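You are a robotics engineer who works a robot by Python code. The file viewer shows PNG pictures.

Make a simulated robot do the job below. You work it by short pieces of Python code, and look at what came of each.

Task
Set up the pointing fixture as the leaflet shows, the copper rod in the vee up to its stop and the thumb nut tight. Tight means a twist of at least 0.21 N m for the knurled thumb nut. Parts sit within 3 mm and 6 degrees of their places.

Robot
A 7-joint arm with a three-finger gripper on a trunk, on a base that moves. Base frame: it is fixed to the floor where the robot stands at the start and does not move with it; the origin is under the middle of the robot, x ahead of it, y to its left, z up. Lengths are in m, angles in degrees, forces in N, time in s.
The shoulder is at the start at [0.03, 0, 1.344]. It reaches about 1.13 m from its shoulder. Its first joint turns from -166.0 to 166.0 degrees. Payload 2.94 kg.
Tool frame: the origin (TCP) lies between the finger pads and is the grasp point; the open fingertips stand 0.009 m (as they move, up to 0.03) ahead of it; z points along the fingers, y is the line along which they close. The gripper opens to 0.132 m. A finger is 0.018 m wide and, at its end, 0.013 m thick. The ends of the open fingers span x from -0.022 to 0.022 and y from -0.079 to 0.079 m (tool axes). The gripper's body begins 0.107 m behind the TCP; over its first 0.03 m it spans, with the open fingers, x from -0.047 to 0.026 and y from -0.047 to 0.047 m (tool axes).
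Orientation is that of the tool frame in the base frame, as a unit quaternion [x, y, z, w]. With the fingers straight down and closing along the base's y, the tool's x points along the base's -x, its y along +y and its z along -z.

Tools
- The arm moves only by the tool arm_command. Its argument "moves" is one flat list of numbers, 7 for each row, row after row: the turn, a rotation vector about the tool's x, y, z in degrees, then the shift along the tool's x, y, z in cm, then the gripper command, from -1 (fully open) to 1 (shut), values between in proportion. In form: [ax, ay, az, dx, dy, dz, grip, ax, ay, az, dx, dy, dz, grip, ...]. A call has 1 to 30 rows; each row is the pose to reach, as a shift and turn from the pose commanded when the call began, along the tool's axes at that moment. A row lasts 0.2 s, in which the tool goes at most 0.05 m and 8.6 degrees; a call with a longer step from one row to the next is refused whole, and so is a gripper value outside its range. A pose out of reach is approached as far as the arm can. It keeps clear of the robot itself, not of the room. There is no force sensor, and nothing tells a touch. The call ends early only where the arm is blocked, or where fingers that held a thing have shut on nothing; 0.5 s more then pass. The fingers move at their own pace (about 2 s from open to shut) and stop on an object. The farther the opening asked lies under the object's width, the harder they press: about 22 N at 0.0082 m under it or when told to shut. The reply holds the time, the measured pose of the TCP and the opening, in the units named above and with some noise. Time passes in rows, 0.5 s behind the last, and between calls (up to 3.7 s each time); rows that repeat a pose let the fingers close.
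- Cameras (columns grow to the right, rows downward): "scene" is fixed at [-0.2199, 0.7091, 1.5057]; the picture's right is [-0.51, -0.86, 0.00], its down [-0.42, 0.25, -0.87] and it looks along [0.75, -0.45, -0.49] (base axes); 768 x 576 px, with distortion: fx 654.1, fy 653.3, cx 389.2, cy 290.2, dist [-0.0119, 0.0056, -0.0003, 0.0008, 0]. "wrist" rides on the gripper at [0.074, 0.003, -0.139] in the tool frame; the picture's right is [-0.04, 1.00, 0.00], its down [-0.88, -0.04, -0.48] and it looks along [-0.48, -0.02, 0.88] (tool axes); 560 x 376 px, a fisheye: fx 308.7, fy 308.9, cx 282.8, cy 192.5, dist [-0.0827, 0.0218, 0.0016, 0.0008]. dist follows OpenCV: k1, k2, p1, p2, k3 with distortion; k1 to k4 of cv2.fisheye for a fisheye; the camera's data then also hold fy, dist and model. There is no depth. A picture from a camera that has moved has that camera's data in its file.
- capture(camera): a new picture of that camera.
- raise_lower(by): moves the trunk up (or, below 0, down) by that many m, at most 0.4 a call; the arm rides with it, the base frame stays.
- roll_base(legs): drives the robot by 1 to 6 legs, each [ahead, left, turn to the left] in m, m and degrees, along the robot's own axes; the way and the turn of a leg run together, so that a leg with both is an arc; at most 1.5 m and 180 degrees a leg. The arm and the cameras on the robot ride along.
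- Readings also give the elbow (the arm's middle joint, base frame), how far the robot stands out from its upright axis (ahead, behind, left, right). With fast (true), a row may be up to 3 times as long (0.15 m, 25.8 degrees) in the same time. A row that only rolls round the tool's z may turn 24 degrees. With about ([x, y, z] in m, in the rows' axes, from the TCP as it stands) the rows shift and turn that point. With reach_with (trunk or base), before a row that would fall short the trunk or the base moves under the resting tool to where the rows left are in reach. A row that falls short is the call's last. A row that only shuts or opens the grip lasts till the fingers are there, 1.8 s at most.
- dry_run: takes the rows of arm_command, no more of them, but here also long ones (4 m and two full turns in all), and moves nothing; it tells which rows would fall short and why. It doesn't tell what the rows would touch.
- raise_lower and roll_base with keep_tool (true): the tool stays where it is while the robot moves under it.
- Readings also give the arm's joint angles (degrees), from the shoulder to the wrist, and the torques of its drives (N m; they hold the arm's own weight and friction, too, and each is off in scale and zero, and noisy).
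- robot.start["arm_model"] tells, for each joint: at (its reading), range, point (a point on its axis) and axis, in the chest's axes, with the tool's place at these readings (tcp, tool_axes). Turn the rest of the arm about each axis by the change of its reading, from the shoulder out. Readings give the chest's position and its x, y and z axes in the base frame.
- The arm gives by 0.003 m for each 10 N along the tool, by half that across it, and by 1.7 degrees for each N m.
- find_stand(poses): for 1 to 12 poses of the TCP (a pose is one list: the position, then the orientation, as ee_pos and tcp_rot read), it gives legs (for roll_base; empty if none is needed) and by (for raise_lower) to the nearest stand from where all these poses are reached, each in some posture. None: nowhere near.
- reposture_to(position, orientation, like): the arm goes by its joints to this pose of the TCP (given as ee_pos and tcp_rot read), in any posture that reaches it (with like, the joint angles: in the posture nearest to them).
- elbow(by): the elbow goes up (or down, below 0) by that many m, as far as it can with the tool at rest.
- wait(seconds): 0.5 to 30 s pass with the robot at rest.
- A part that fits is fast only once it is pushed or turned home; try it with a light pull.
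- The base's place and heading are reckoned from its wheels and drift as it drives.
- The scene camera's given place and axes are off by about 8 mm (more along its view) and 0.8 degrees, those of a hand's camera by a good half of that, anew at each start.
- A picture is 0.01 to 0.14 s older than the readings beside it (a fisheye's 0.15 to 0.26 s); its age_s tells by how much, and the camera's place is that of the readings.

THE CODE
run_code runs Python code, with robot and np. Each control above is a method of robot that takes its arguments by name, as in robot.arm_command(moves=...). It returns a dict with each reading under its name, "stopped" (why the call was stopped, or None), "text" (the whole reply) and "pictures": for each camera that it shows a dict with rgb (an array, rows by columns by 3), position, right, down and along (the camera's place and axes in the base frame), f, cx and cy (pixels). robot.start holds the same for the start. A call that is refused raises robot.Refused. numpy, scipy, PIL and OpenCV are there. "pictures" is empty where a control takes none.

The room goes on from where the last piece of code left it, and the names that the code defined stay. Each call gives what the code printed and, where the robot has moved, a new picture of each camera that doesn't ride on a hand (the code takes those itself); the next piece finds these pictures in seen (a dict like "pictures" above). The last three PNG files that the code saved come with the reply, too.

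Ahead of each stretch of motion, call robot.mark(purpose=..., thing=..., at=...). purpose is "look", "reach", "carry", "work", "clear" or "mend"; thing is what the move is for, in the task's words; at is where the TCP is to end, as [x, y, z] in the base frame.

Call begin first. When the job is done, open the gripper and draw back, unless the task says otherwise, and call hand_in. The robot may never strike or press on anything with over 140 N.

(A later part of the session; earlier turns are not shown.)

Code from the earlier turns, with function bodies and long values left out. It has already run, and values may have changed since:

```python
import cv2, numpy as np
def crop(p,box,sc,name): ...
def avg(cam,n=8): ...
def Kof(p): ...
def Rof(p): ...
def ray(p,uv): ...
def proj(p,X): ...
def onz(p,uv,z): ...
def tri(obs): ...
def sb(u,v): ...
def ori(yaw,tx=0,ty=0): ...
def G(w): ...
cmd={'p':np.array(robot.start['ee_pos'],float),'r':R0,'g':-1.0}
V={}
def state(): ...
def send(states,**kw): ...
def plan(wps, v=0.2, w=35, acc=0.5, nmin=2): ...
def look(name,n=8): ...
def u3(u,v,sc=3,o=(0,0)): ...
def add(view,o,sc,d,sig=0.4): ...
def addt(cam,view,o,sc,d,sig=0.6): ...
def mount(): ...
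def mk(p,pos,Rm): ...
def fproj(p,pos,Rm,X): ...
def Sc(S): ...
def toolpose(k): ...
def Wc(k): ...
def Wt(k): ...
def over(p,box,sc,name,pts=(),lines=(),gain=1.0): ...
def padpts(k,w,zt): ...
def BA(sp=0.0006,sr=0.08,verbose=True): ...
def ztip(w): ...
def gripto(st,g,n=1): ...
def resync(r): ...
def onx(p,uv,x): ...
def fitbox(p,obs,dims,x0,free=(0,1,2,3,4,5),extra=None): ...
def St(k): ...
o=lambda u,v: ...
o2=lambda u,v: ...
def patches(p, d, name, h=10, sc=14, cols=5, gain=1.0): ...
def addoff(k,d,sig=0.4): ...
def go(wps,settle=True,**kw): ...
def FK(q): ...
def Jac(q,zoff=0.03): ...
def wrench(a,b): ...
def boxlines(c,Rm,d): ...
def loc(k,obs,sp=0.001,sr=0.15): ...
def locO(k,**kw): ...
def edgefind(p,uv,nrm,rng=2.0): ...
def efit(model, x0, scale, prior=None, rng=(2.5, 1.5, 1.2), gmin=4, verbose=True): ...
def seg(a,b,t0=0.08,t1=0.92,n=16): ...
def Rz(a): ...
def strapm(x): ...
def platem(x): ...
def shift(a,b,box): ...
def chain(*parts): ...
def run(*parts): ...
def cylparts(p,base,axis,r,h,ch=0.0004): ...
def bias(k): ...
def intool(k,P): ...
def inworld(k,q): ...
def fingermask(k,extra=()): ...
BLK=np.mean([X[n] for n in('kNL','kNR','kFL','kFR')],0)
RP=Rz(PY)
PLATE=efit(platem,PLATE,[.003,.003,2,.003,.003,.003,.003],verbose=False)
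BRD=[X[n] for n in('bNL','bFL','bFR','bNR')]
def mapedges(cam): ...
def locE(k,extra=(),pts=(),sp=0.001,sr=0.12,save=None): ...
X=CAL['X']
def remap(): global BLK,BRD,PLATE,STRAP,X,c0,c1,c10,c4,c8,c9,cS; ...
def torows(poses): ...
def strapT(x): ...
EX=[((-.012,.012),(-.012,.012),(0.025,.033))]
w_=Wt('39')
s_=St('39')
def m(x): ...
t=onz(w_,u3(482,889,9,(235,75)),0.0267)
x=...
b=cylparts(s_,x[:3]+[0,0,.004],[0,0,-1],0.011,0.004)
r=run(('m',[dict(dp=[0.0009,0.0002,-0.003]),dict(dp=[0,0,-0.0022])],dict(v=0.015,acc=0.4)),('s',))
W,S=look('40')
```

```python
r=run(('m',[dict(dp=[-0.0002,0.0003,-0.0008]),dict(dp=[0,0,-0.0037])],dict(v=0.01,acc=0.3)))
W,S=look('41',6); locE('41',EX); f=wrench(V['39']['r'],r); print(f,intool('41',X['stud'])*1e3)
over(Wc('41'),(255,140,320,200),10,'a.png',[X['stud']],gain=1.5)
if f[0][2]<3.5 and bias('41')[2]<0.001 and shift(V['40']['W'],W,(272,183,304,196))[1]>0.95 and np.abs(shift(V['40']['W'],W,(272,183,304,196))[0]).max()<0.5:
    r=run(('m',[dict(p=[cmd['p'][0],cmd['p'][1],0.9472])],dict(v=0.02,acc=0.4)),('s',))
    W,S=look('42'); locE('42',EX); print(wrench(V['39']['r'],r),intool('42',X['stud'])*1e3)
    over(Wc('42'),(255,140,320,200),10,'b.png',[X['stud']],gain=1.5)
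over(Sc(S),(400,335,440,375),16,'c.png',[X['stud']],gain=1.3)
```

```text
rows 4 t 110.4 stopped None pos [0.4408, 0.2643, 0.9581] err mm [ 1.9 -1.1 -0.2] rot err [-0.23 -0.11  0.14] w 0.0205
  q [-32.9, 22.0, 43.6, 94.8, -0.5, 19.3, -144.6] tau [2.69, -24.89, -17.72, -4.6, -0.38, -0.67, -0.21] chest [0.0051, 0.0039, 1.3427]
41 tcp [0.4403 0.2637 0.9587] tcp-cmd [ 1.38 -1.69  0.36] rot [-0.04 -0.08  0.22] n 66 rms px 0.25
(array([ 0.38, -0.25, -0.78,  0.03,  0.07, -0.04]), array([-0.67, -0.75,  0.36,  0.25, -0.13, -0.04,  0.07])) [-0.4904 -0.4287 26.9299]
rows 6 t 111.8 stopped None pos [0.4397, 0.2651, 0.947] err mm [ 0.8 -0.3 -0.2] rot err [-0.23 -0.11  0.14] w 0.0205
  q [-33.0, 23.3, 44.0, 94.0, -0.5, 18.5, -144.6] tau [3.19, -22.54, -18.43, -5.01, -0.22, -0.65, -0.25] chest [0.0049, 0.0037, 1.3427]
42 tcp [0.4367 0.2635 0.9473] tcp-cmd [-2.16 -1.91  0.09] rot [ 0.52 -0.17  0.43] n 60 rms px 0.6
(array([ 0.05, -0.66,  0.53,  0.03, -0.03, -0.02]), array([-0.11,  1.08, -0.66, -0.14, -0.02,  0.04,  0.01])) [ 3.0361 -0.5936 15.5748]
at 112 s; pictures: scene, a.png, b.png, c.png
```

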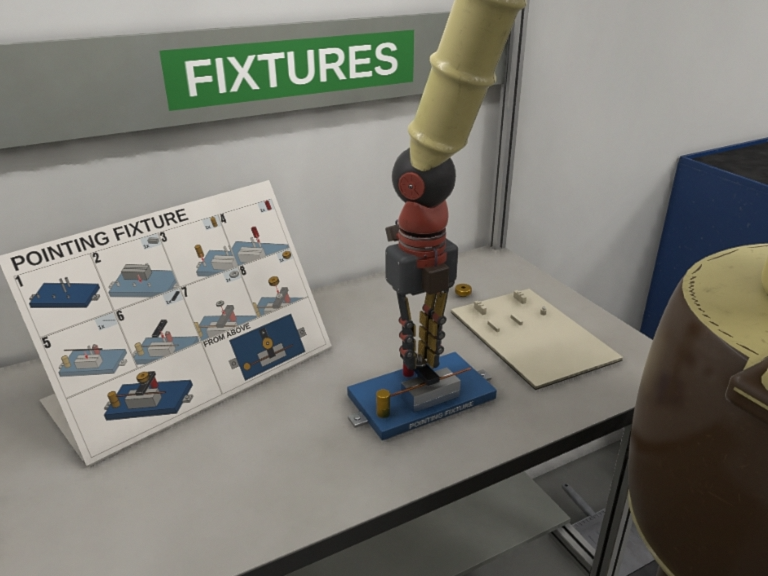

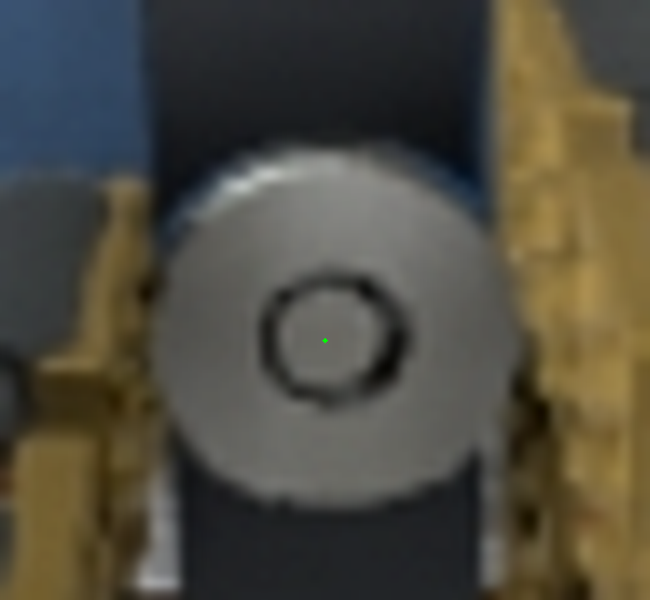

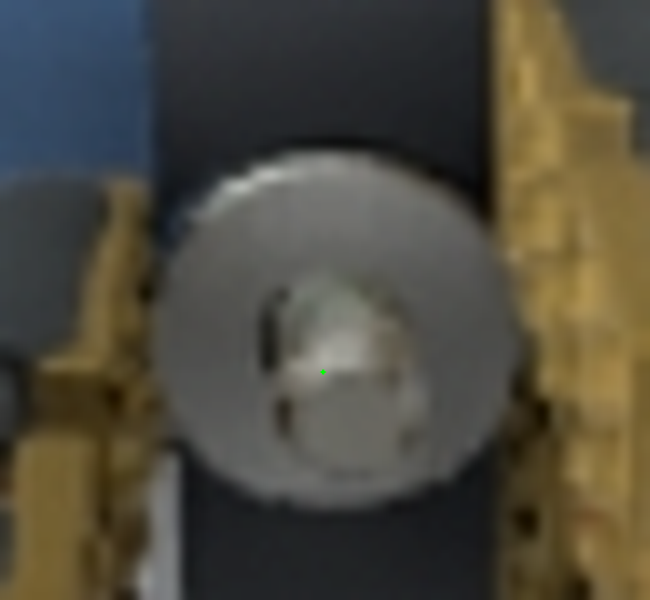

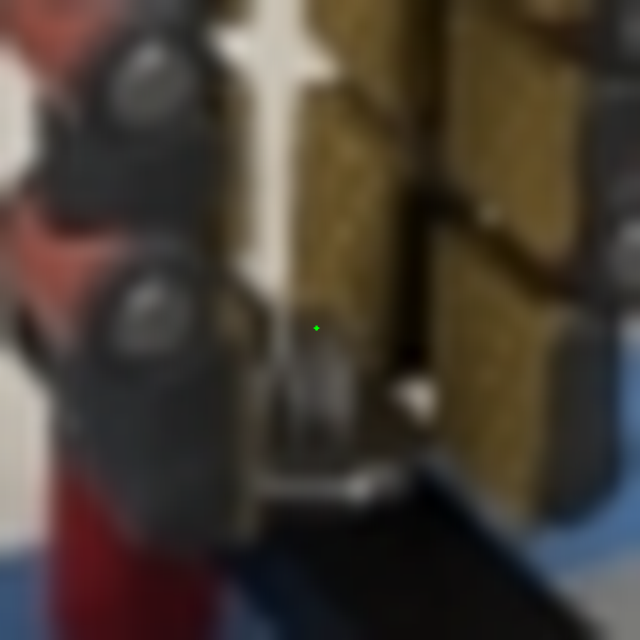

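```python
robot.mark(purpose='clear',thing='washer',at=[0.44,0.264,0.985])
r=run(('g',G(0.038)))
robot.mark(purpose='reach',thing='thumb nut',at=[0.6559,0.0212,0.8965])
t=np.array([0.6559-0.0013,0.0212+0.001,0.922])
r=run(('m',[dict(dp=[0,0,0.028]),dict(p=[0.50,0.195,0.99],yaw=174,g=G(0.044)),dict(p=t+[-0.006,0.006,0.025],yaw=165,g=G(0.052)),dict(p=t)],dict(v=0.2)),('s',))
W,S=look('43'); crop(W,(0,0,560,376),3,'a.png'); over(Wc('43'),(235,110,345,205),10,'b.png',[X['nut']]); crop(S,(365,335,485,425),11,'c.png')
```

```text
rows 1 t 112.5 stopped None pos [0.441, 0.2656, 0.9473] err mm [2.1 0.2 0.1] rot err [-0.23  0.    0.14] w 0.0377
  q [-33.0, 23.3, 44.0, 94.0, -0.5, 18.5, -144.5] tau [2.86, -24.68, -17.14, -3.76, -0.39, -0.62, -0.26] chest [0.0051, 0.0039, 1.3427]
rows 14 t 115.5 stopped None pos [0.655, 0.0218, 0.9233] err mm [ 0.4 -0.4  1.3] rot err [-0.01 -0.11  0.3 ] w 0.0506
  q [-1.9, 40.4, 35.3, 73.5, 0.1, 30.4, -163.4] tau [3.33, -30.48, -20.59, -6.25, -0.43, -0.69, -0.26] chest [0.0072, 0.0019, 1.3435]
at 116 s; pictures: scene, a.png, b.png, c.png
```

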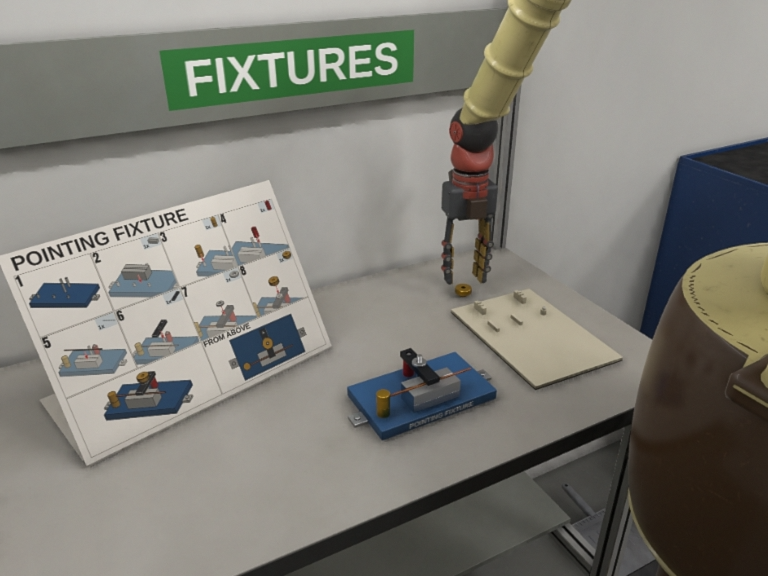

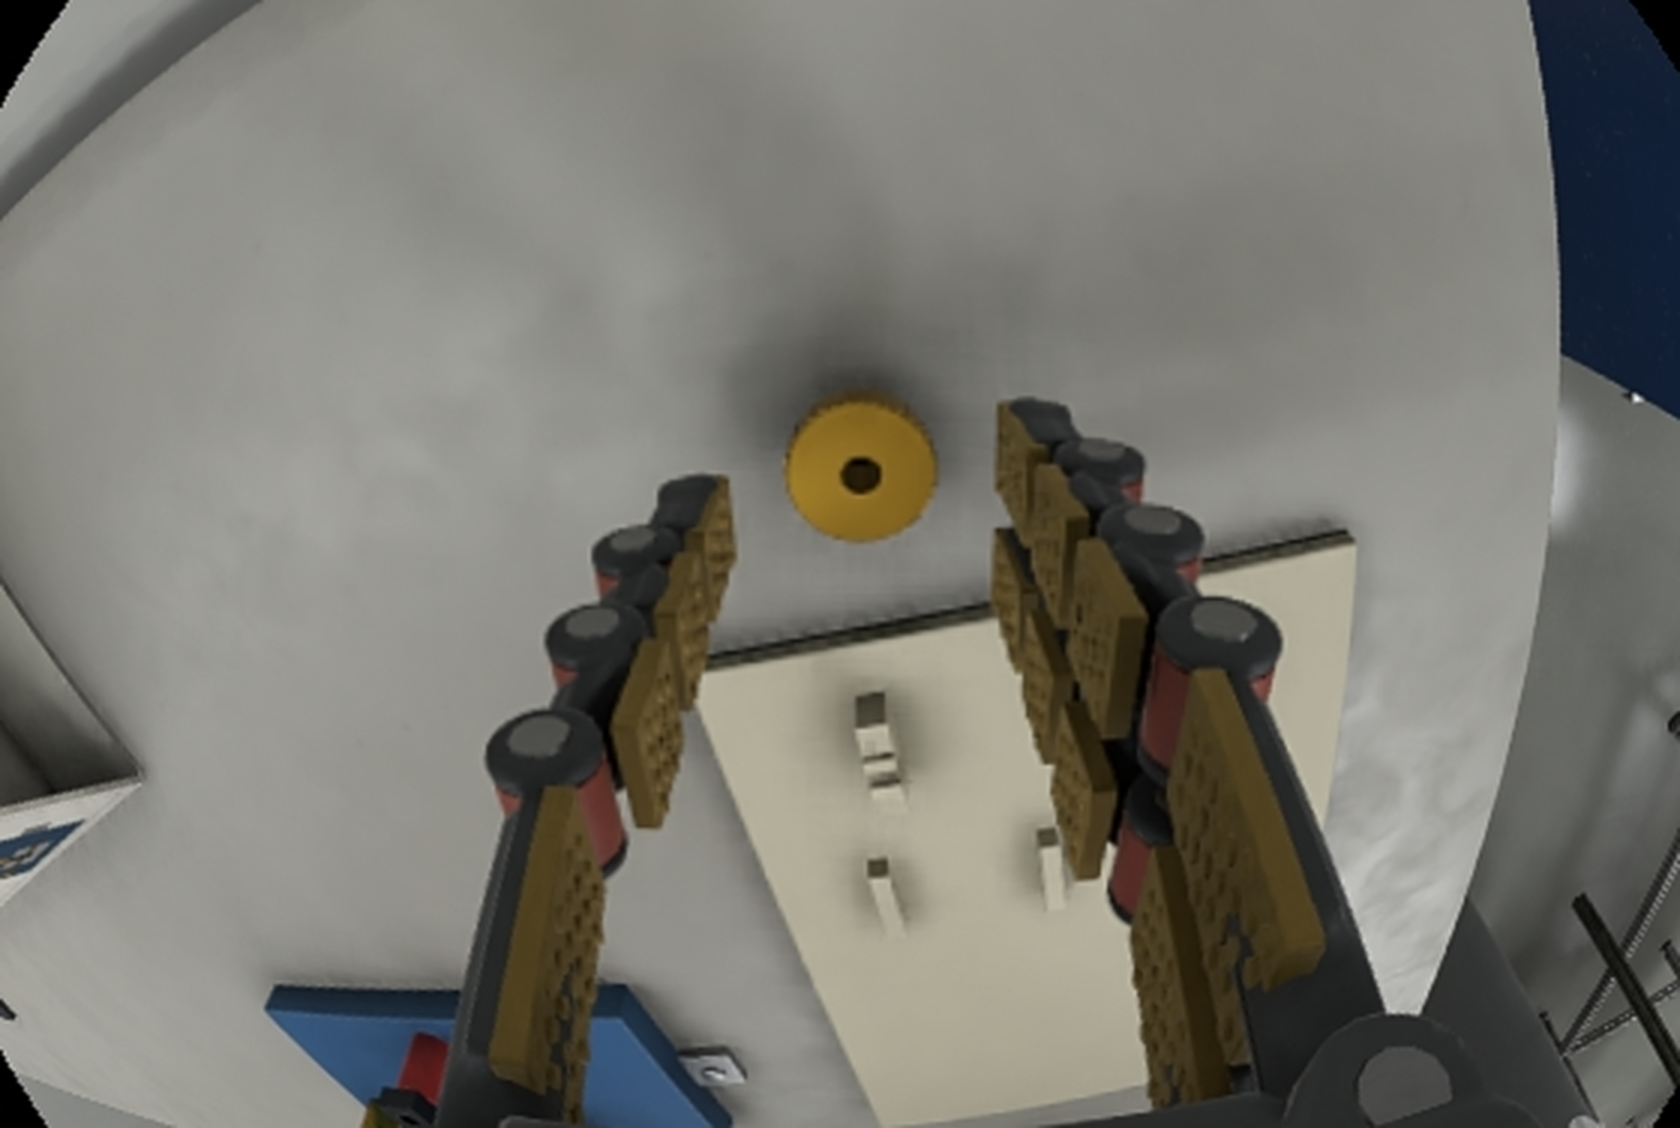

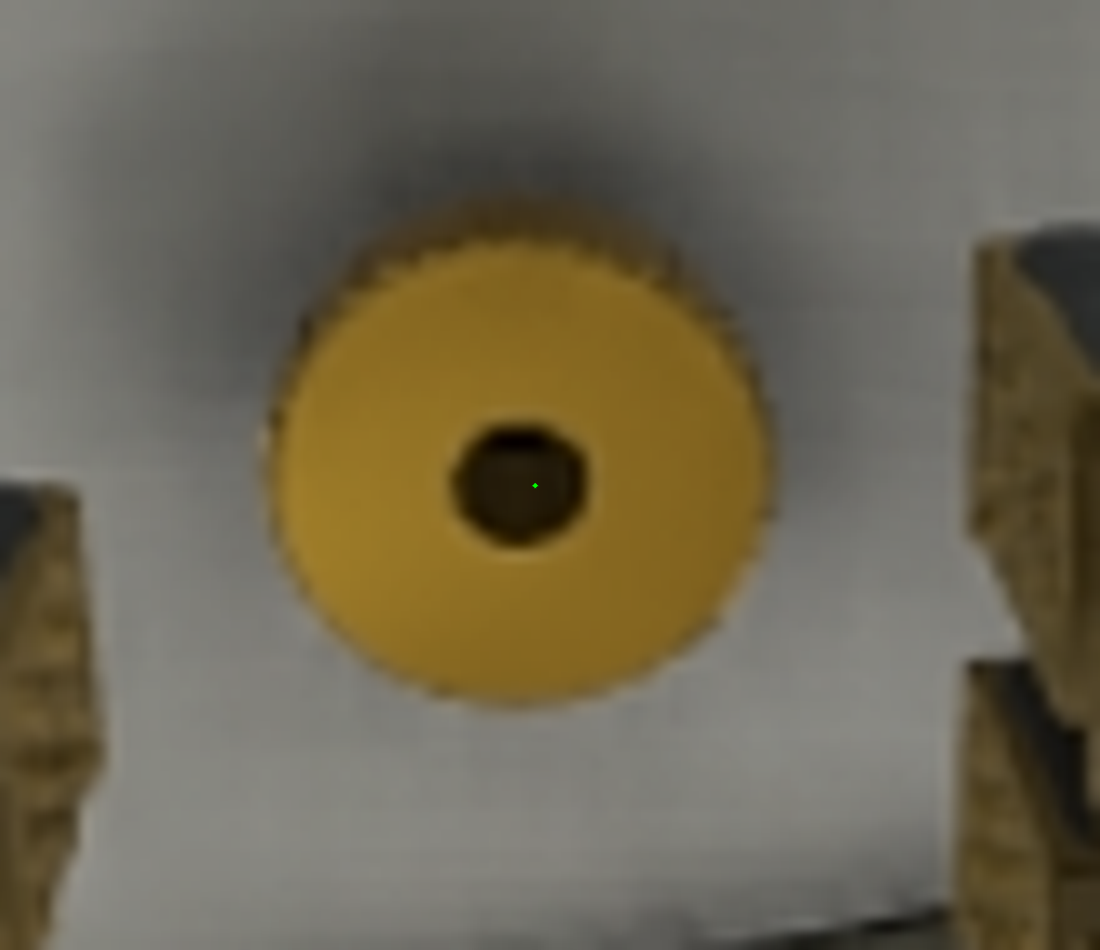

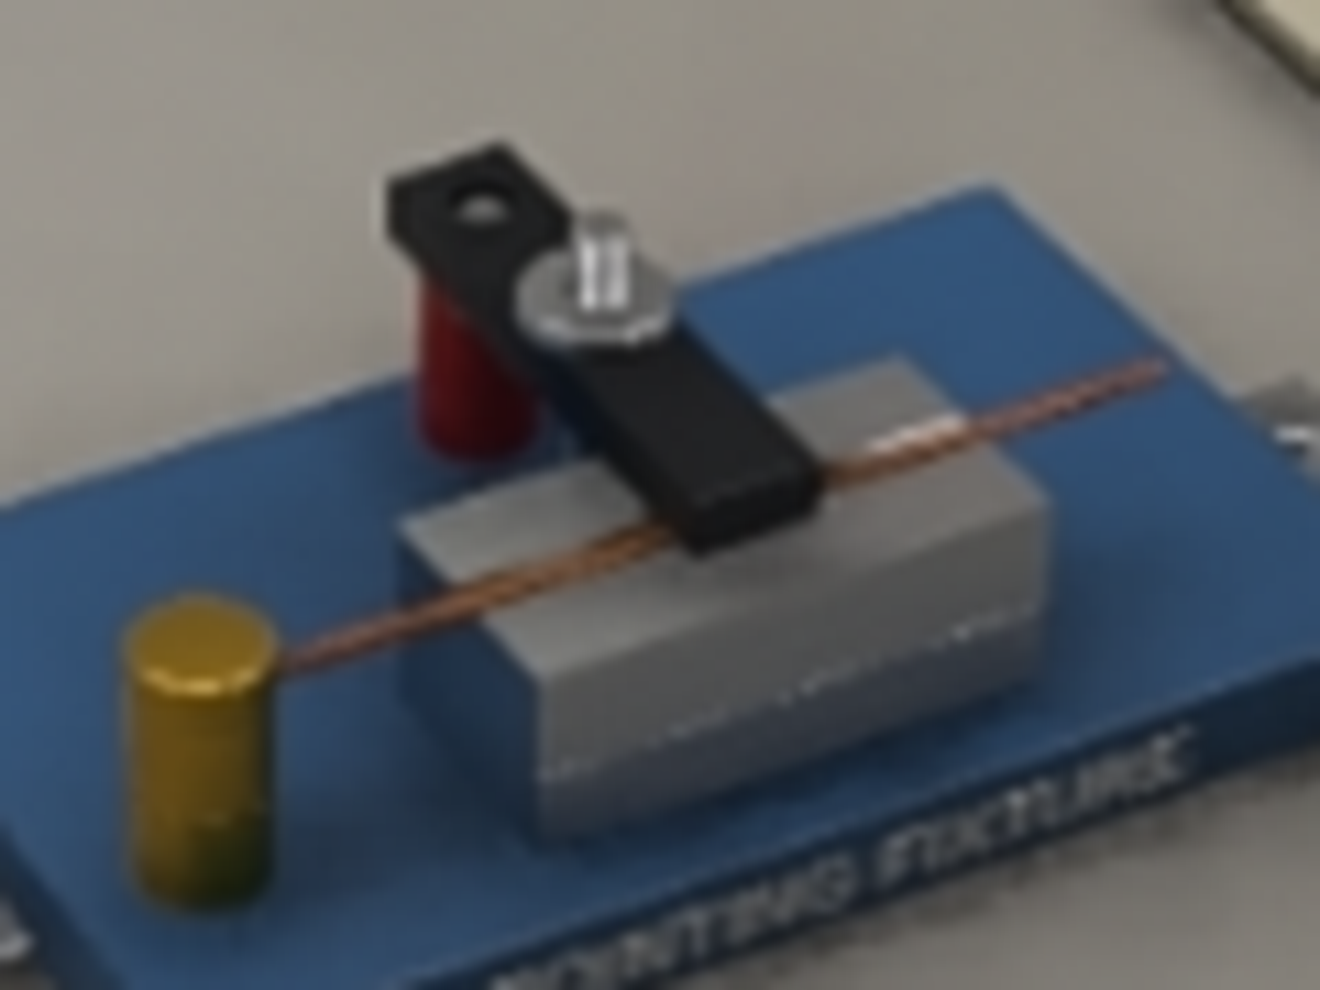

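```python
print('rod end shift',shift(V['33']['S'],V['43']['S'],(458,364,474,376)))
loc('43',[(X['nut'],u3(520,486,10,(235,110)),.3),(X['bFR'],u3(1356,544),.6),(X['boltR'],u3(714,1074),.6),(X['plBL'],u3(266,1008),.7)])
print(intool('43',X['nut'])*1e3)
t=np.r_[X['nut'][:2],0.8968]+[0.0001,0.0004,0]-(bias('43')+np.array([0.001,-0.0008,0]))/2
r=run(('m',[dict(p=t+[0,0,0.014]),dict(p=t,g=G(0.045))],dict(v=0.06)),('g',1.0,2))
W,S=look('44'); over(Wc('44'),(235,110,345,205),9,'b.png',[X['nut']]); over(Sc(S),(435,260,495,310),16,'c.png',gain=1.3)
```

```text
rod end shift (array([0.54, 0.44]), 0.973)
43 tcp [0.6558 0.0207 0.9231] tcp-cmd [ 1.1621 -1.451   1.1399] rot [ 0.22 -0.06  0.15] rms 0.89
[ 0.045  -0.3149 48.5802]
rows 7 t 117.6 stopped None pos [0.6554, 0.0219, 0.896] err mm [ 0.4 -0.9 -0.2] rot err [ 0.11 -0.01  0.18] w 0.031
  q [-1.8, 43.3, 35.6, 71.7, 0.6, 29.0, -163.9] tau [2.92, -31.52, -21.06, -6.9, -0.4, -0.79, -0.18] chest [0.0075, 0.0017, 1.3435]
at 118 s; pictures: scene, b.png, c.png
```

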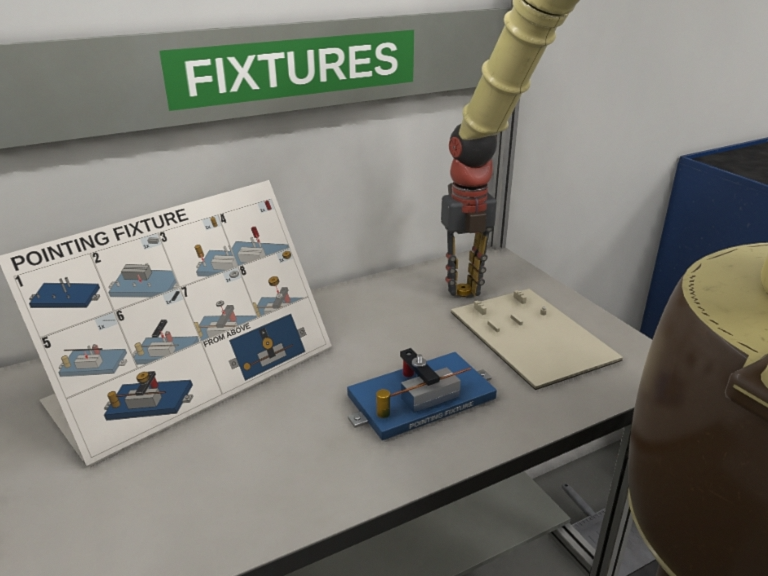

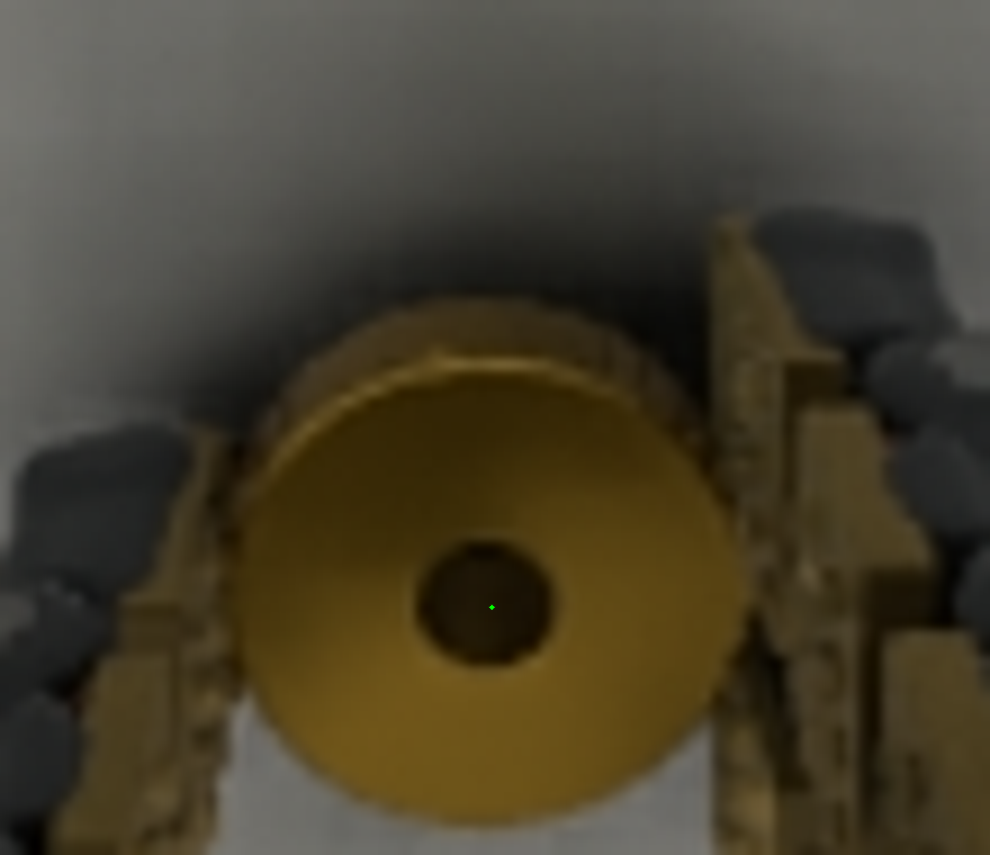

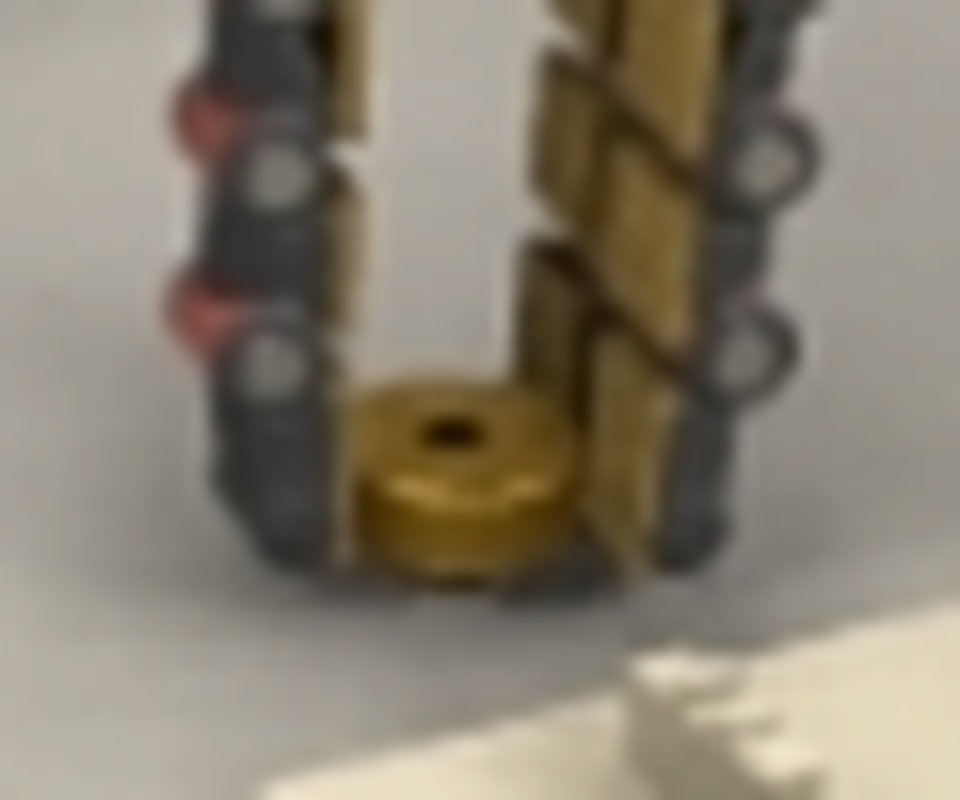

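```python
for k in('34','35','36','39','42','43','44'): print(k,'rod end',shift(V['33']['S'],V[k]['S'],(459,365,473,376)),'rod left',shift(V['33']['S'],V[k]['S'],(391,389,400,399)),'block',shift(V['33']['S'],V[k]['S'],(404,394,424,414)),'blockR',shift(V['33']['S'],V[k]['S'],(450,376,466,400)),'stop',shift(V['33']['S'],V[k]['S'],(372,386,389,420)),'plate',shift(V['33']['S'],V[k]['S'],(340,380,360,402)))
crop(np.vstack([V[k]['S']['rgb'][358:405,372:480] for k in('33','36','44')]),(0,0,108,141),10,'a.png')
```

```text
34 rod end (array([-0.03, -0.01]), 0.999) rod left (array([-0.09,  0.09]), 0.972) block (array([0.05, 0.19]), 0.992) blockR (array([ 0.02, -0.03]), 0.999) stop (array([ 0.02, -0.01]), 0.999) plate (array([-0.03,  0.01]), 1.0)
35 rod end (array([0.83, 0.72]), 0.92) rod left (array([-0.4 ,  0.41]), 0.928) block (array([0.03, 0.16]), 0.994) blockR (array([ 0.01, -0.04]), 0.999) stop (array([0.02, 0.  ]), 0.997) plate (array([-0.01, -0.03]), 1.0)
36 rod end (array([0.17, 0.  ]), 0.945) rod left (array([-0.22,  0.26]), 0.932) block (array([-0.09,  0.35]), 0.909) blockR (array([ 0.05, -0.11]), 0.986) stop (array([0.04, 0.01]), 0.986) plate (array([-0.03,  0.04]), 0.999)
39 rod end (array([0.34, 0.49]), 0.956) rod left (array([-0.03, -0.11]), 0.978) block (array([0.01, 0.01]), 0.999) blockR (array([ 0.01, -0.  ]), 0.999) stop (array([ 0.02, -0.  ]), 0.999) plate (array([-0.02, -0.01]), 1.0)
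42 rod end (array([0.34, 0.53]), 0.955) rod left (array([ 0.11, -0.11]), 0.974) block (array([0.05, 0.13]), 0.995) blockR (array([-0.01, -0.01]), 0.999) stop (array([0.02, 0.02]), 0.998) plate (array([-0.02,  0.01]), 1.0)
43 rod end (array([0.49, 0.47]), 0.955) rod left (array([-0.31,  0.17]), 0.926) block (array([-0.11,  0.26]), 0.917) blockR (array([ 0.09, -0.06]), 0.983) stop (array([0.08, 0.05]), 0.981) plate (array([-0.05,  0.02]), 1.0)
44 rod end (array([0.45, 0.45]), 0.956) rod left (array([-0.31,  0.16]), 0.928) block (array([-0.1 ,  0.27]), 0.915) blockR (array([ 0.14, -0.06]), 0.981) stop (array([0.09, 0.05]), 0.982) plate (array([-0.04,  0.03]), 1.0)
at 118 s; pictures: a.png
```

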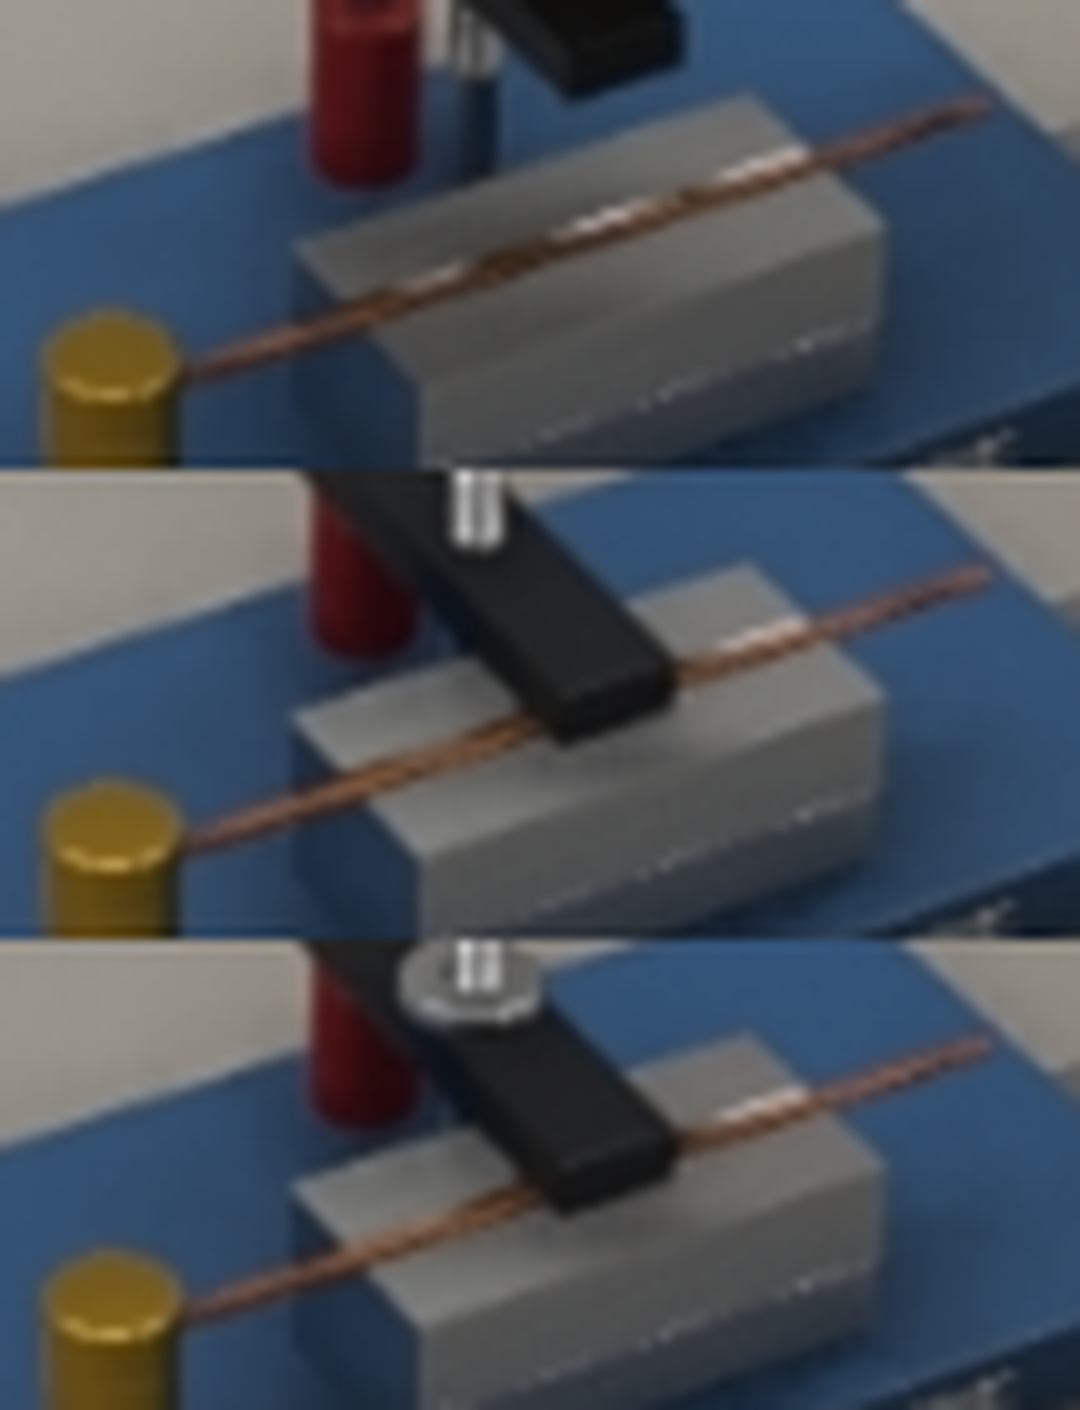

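```python
robot.mark(purpose='carry',thing='thumb nut',at=[0.4398,0.2643,0.968])
t=np.array([0.4398-0.0012,0.2641+0.0003+0.0011,0.9735])
r=run(('m',[dict(dp=[-0.002,0.002,0.025]),dict(p=[0.51,0.185,0.99],yaw=187),dict(p=t+[0.001,-0.001,0.011],yaw=198),dict(p=t)],dict(v=0.16,acc=0.8)),('s',))
W,S=look('45'); EX=[((-.017,.017),(-.017,.017),(0.02,.039))]
def mapedges(cam):
    E=[]; B=lambda a,b:BLK+RP@np.array([a*.019,b*.04,0]); cs=[(-1,1),(1,1),(1,-1),(-1,-1)]; x=PLATE
    P=lambda a,b,z:np.r_[x[:2],0]+Rz(x[2])@np.array([a*x[3]/2,b*x[4]/2,x[5] if z else x[6]])
    for i in range(4):
        a,b=B(*cs[i]),B(*cs[(i+1)%4]); E+=[seg(a,b,.04,.3,8),seg(a,b,.7,.96,8)]
        a,b=P(*cs[i],1),P(*cs[(i+1)%4],1); n=np.r_[((a+b)/2)[:2]-x[:2],0]; n/=np.linalg.norm(n); s=(cam-a)@n/(cam[2]-a[2])
        E.append(seg(a,b,.04,.96,30) if s<0 else seg(P(*cs[i],0),P(*cs[(i+1)%4],0),.04,.96,30))
        a,b=BRD[i],BRD[(i+1)%4]; n=(a+b)/2-np.mean(BRD,0); n/=np.linalg.norm(n)
        if (cam-a)@n<-0.01: E.append(seg(a,b,.04,.96,14))
    return E
locE('45',EX,save='a.png'); w_=Wt('45'); s_=St('45')
print(intool('45',X['stud'])*1e3)
over(Wc('45'),(235,75,365,215),8,'b.png',[X['stud'],X['post']],gain=1.3); over(Sc(S),(390,320,450,380),16,'c.png',[X['stud']],gain=1.3)
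```

```text
rows 17 t 121.4 stopped None pos [0.4381, 0.2652, 0.9751] err mm [-0.5 -0.3  1.6] rot err [-0.   -0.   -0.05] w 0.031
  q [-32.9, 20.1, 43.3, 95.8, 0.1, 20.6, -165.0] tau [4.02, -22.77, -19.48, -6.15, -0.33, -0.47, -0.35] chest [0.0068, 0.0044, 1.3423]
45 tcp [0.4396 0.2641 0.9733] tcp-cmd [ 1.   -1.42 -0.22] rot [ 0.16  0.04 -0.19] n 107 rms px 0.3
[ 0.2395  0.1418 41.5485]
at 121 s; pictures: scene, a.png, b.png, c.png
```

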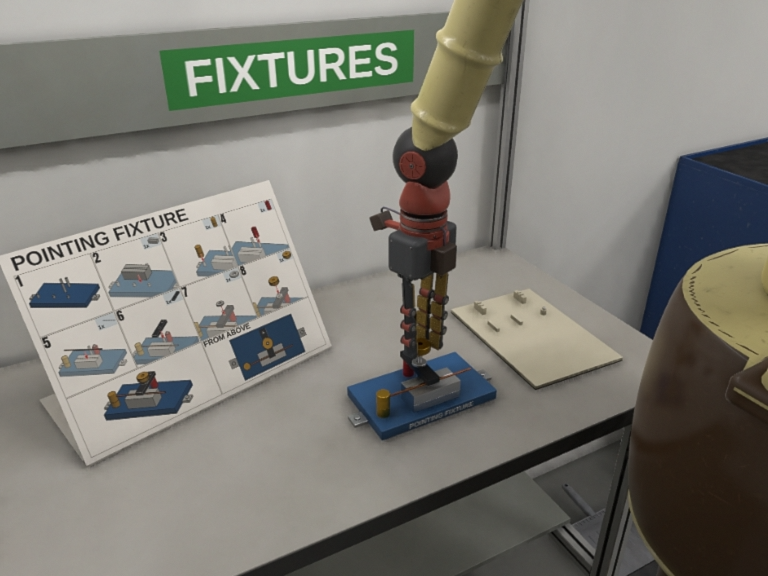

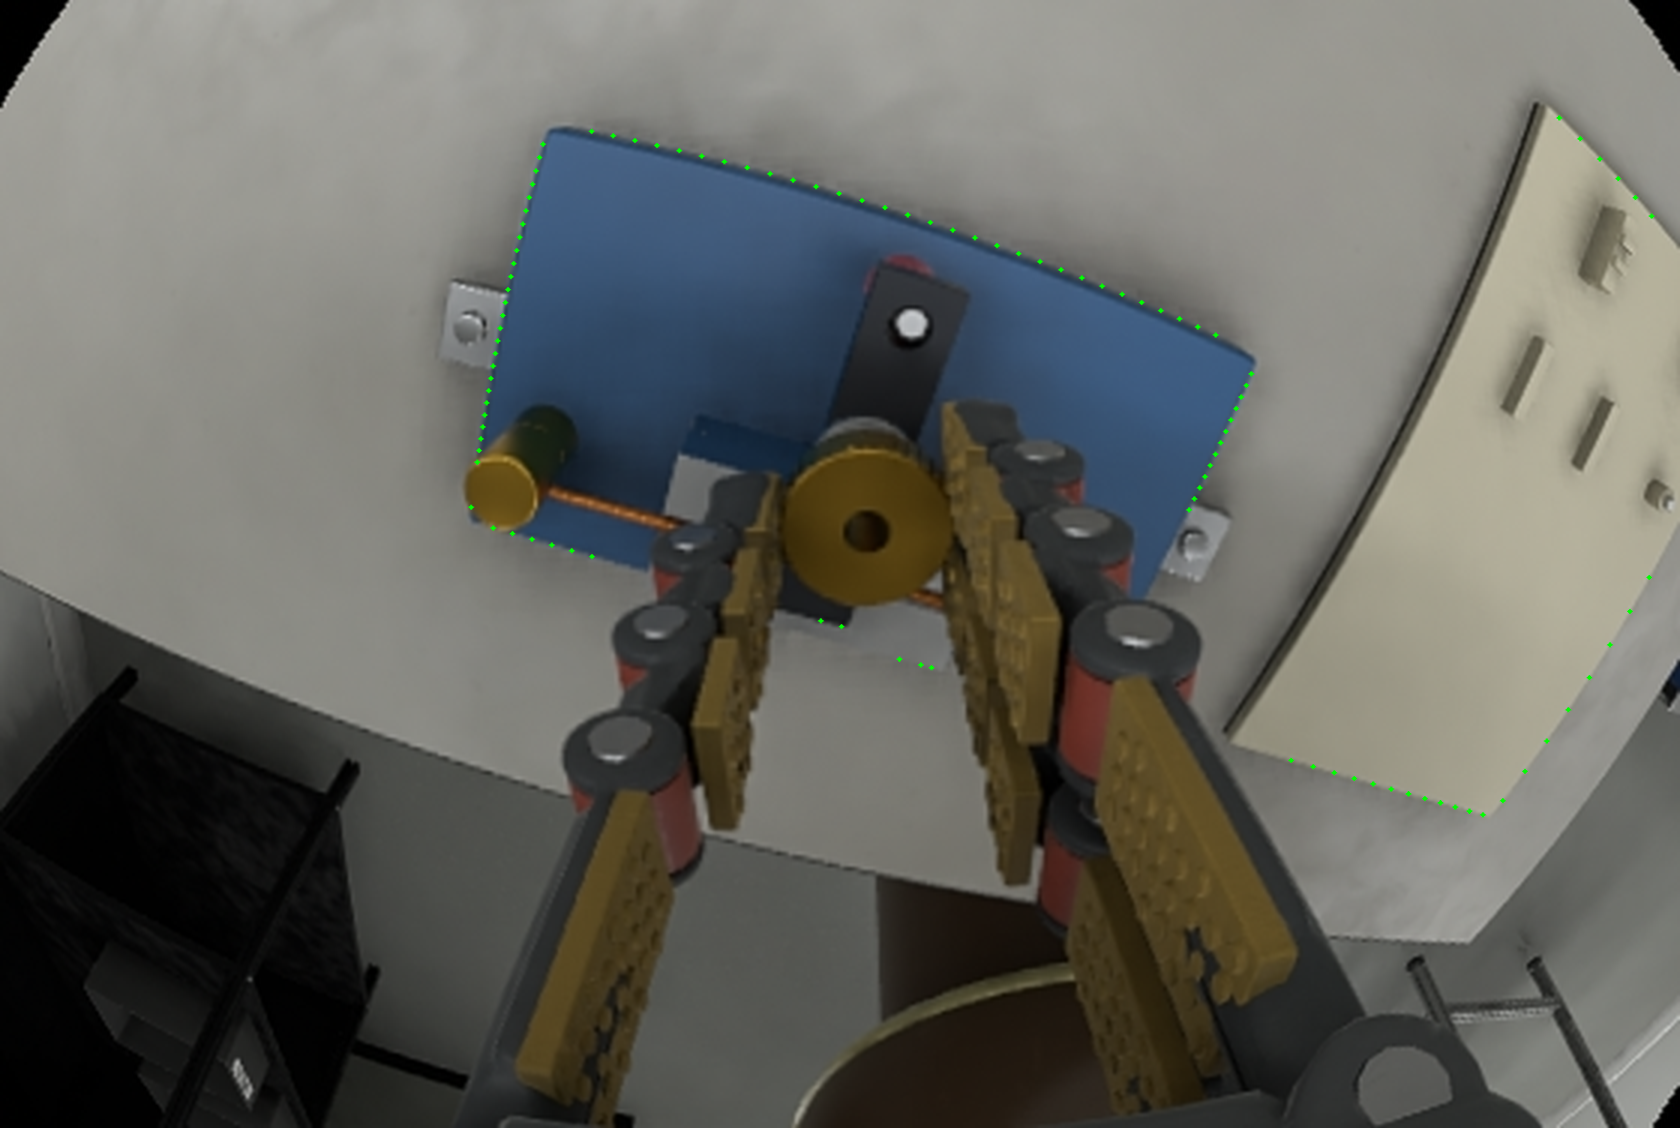

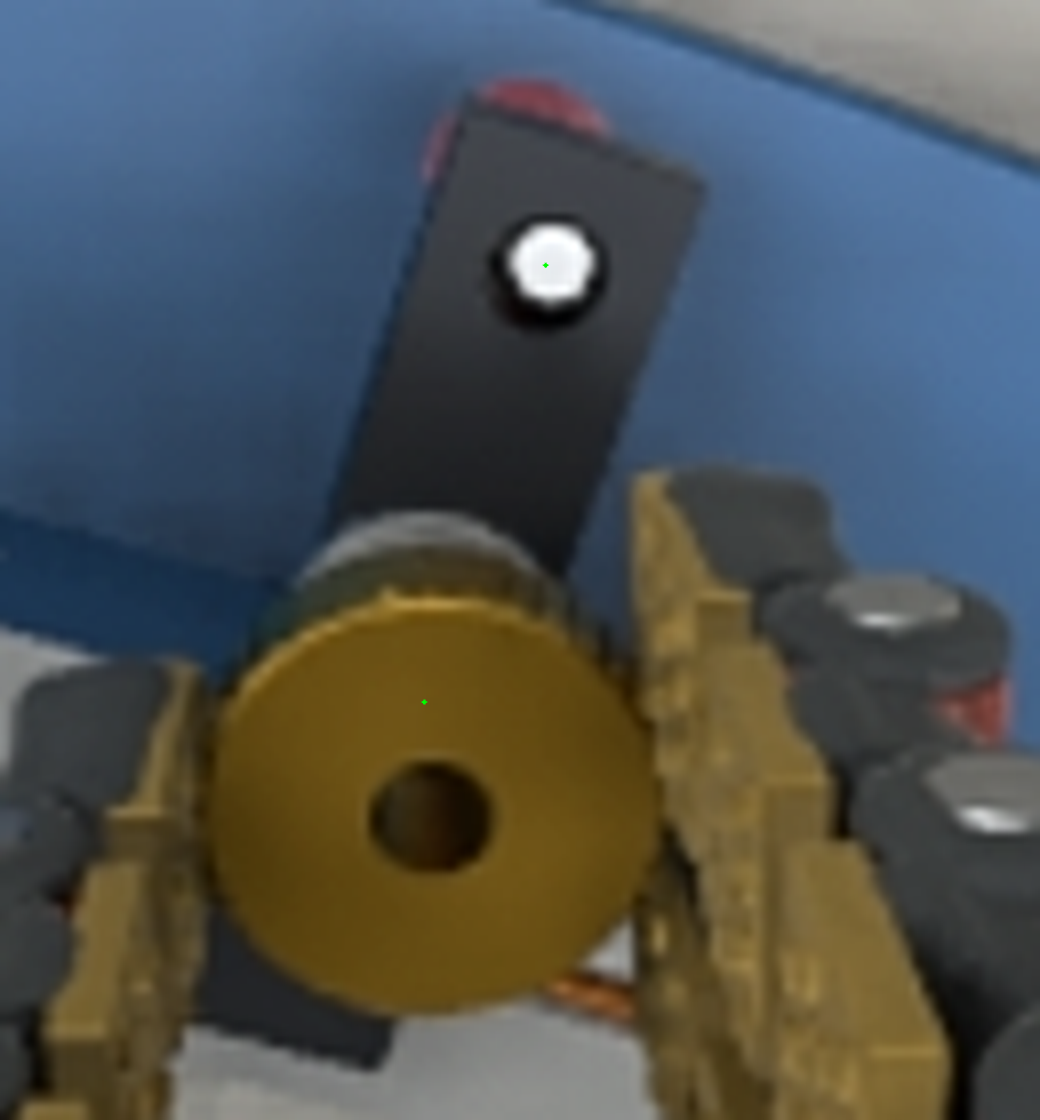

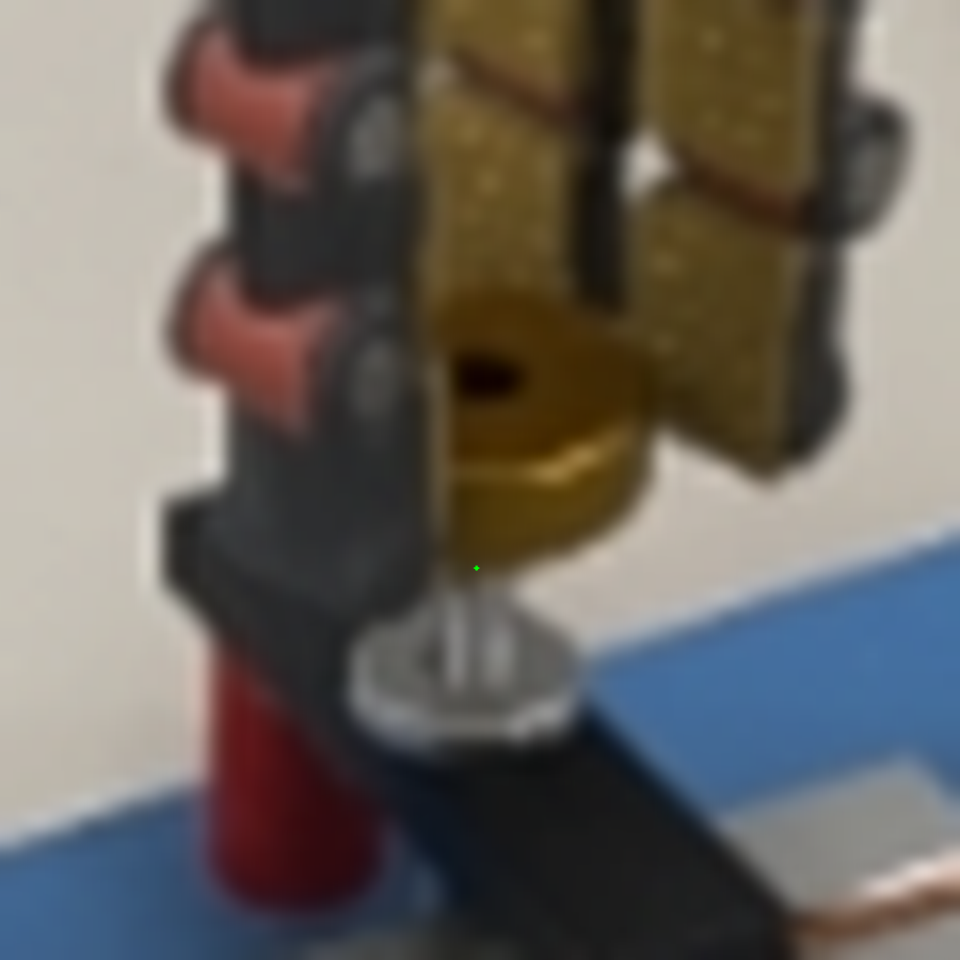

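```python
HN=onz(w_,u3(432,817,8,(235,75)),0.0218); print(HN*1e3); dp=X['stud']-inworld('45',HN+[0,0,.016]); print(dp*1e3)
r=run(('m',[dict(dp=[dp[0]-0.0001,dp[1]-0.0002,-0.0025]),dict(dp=[0,0,-0.004])],dict(v=0.012,acc=0.4)),('s',))
W,S=look('46'); locE('46',EX); print(wrench(V['45']['r'],r),intool('46',X['stud'])*1e3)
over(Wc('46'),(245,125,335,215),8,'b.png',[X['stud']],gain=1.3); over(Sc(S),(390,320,450,380),12,'c.png',[X['stud']],gain=1.3); print(r['text'])
```

```text
[-0.0076  0.3626 21.8   ]
[ 0.1652  0.2959 -3.7478]
rows 6 t 122.6 stopped None pos [0.4399, 0.2647, 0.9674] err mm [ 1.2 -0.9  0.4] rot err [-0.02  0.11 -0.05] w 0.031
  q [-32.9, 20.9, 43.5, 95.2, 0.0, 20.1, -165.0] tau [3.58, -22.66, -18.63, -5.61, -0.28, -0.53, -0.28] chest [0.007, 0.0045, 1.3423]
46 tcp [0.4398 0.2644 0.9669] tcp-cmd [ 1.14 -1.19 -0.14] rot [ 0.11 -0.02 -0.19] n 106 rms px 0.28
(array([ 0.32, -0.43,  1.54, -0.  ,  0.04,  0.05]), array([-0.23, -0.61,  0.24,  0.27, -0.04, -0.04,  0.02])) [-0.0784  0.3302 35.1341]
time: 122.6
ee_pos: [0.4399, 0.2647, 0.9674]
tcp_rot: [0.988, 0.156, -0.001, 0.0]
gripper_width: 0.031
joint angles: [-32.9, 20.9, 43.5, 95.2, 0.0, 20.1, -165.0]
joint torques: [3.58, -22.66, -18.63, -5.61, -0.28, -0.53, -0.28]
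elbow: [0.2834, 0.1634, 1.612]
joints allow a turn about the tool's z of: [330.0, 0.0]
trunk travel left (down, up): [-0.407, 0.133]
robot x, y, heading: [-0.0021, 0.0005, 0.1]
stands out: [0.534, 0.27, 0.328, 0.27]
chest position: [0.007, 0.0045, 1.3423]
chest axes: [[1.0, 0.0, -0.0041], [0.0, 1.0, -0.0032], [0.0041, 0.0032, 1.0]]
at 123 s; pictures: scene, b.png, c.png
```

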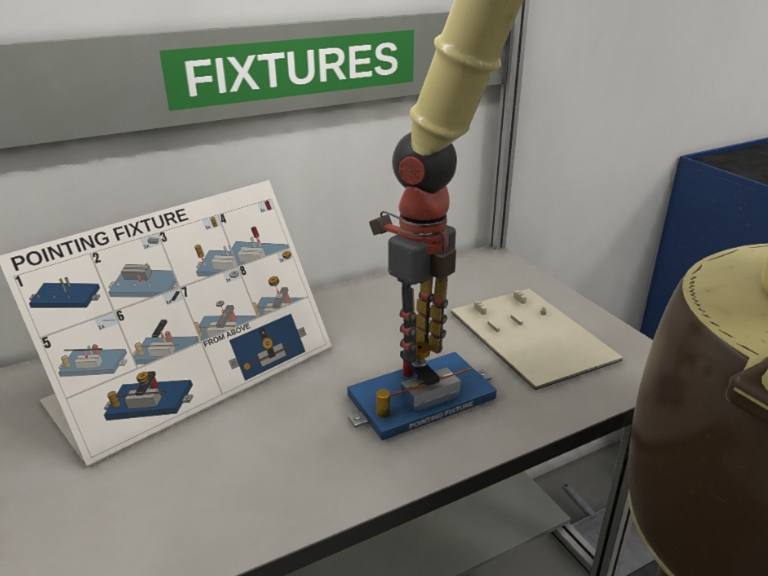

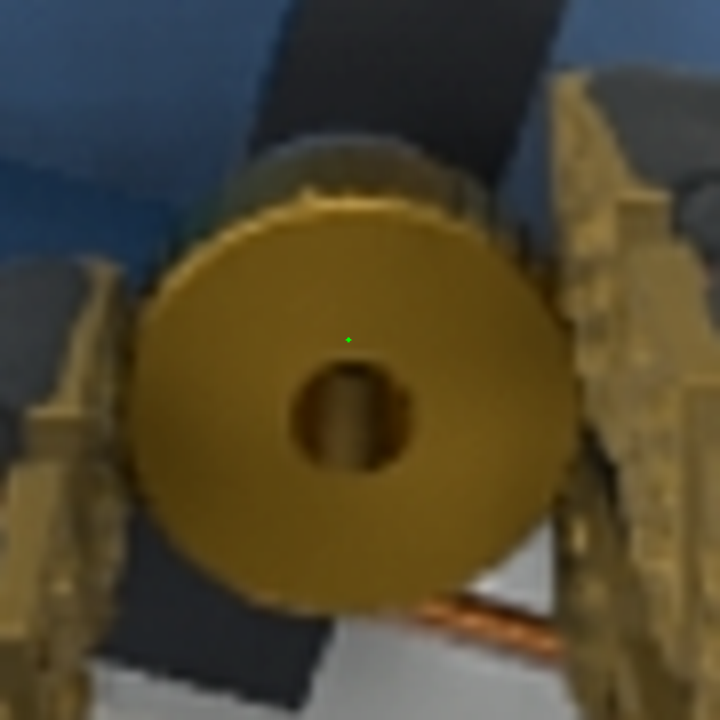

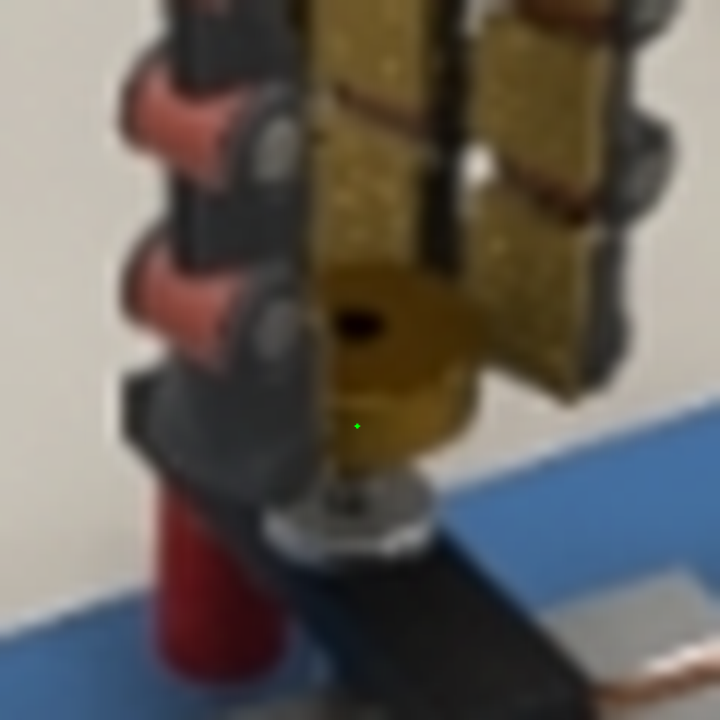

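```python
r=run(('m',[dict(dp=[0,0,-0.004])],dict(v=0.01,acc=0.3)),('s',))
W,S=look('47'); locE('47',EX); print(wrench(V['45']['r'],r),intool('47',X['stud'])*1e3,shift(V['46']['W'],W,(270,185,308,206)))
```

```text
rows 5 t 123.7 stopped None pos [0.4395, 0.2642, 0.9653] err mm [ 0.8 -1.4  2.3] rot err [-0.02  0.11 -0.17] w 0.031
  q [-32.8, 21.4, 43.6, 94.9, 0.1, 20.1, -165.0] tau [3.73, -21.29, -18.26, -6.15, -0.34, -1.23, -0.34] chest [0.0053, 0.0022, 1.3422]
47 tcp [0.4396 0.2639 0.9642] tcp-cmd [ 0.91 -1.69  1.2 ] rot [ 0.1   0.11 -0.23] n 102 rms px 0.26
(array([-1.75, -1.44,  6.26, -0.01,  0.05, -0.  ]), array([-0.15, -0.59,  0.13,  0.42, -0.03, -0.05,  0.01])) [ 0.3686 -0.0649 32.4767] (array([-0.73,  1.07]), 0.938)
at 124 s; pictures: scene
```

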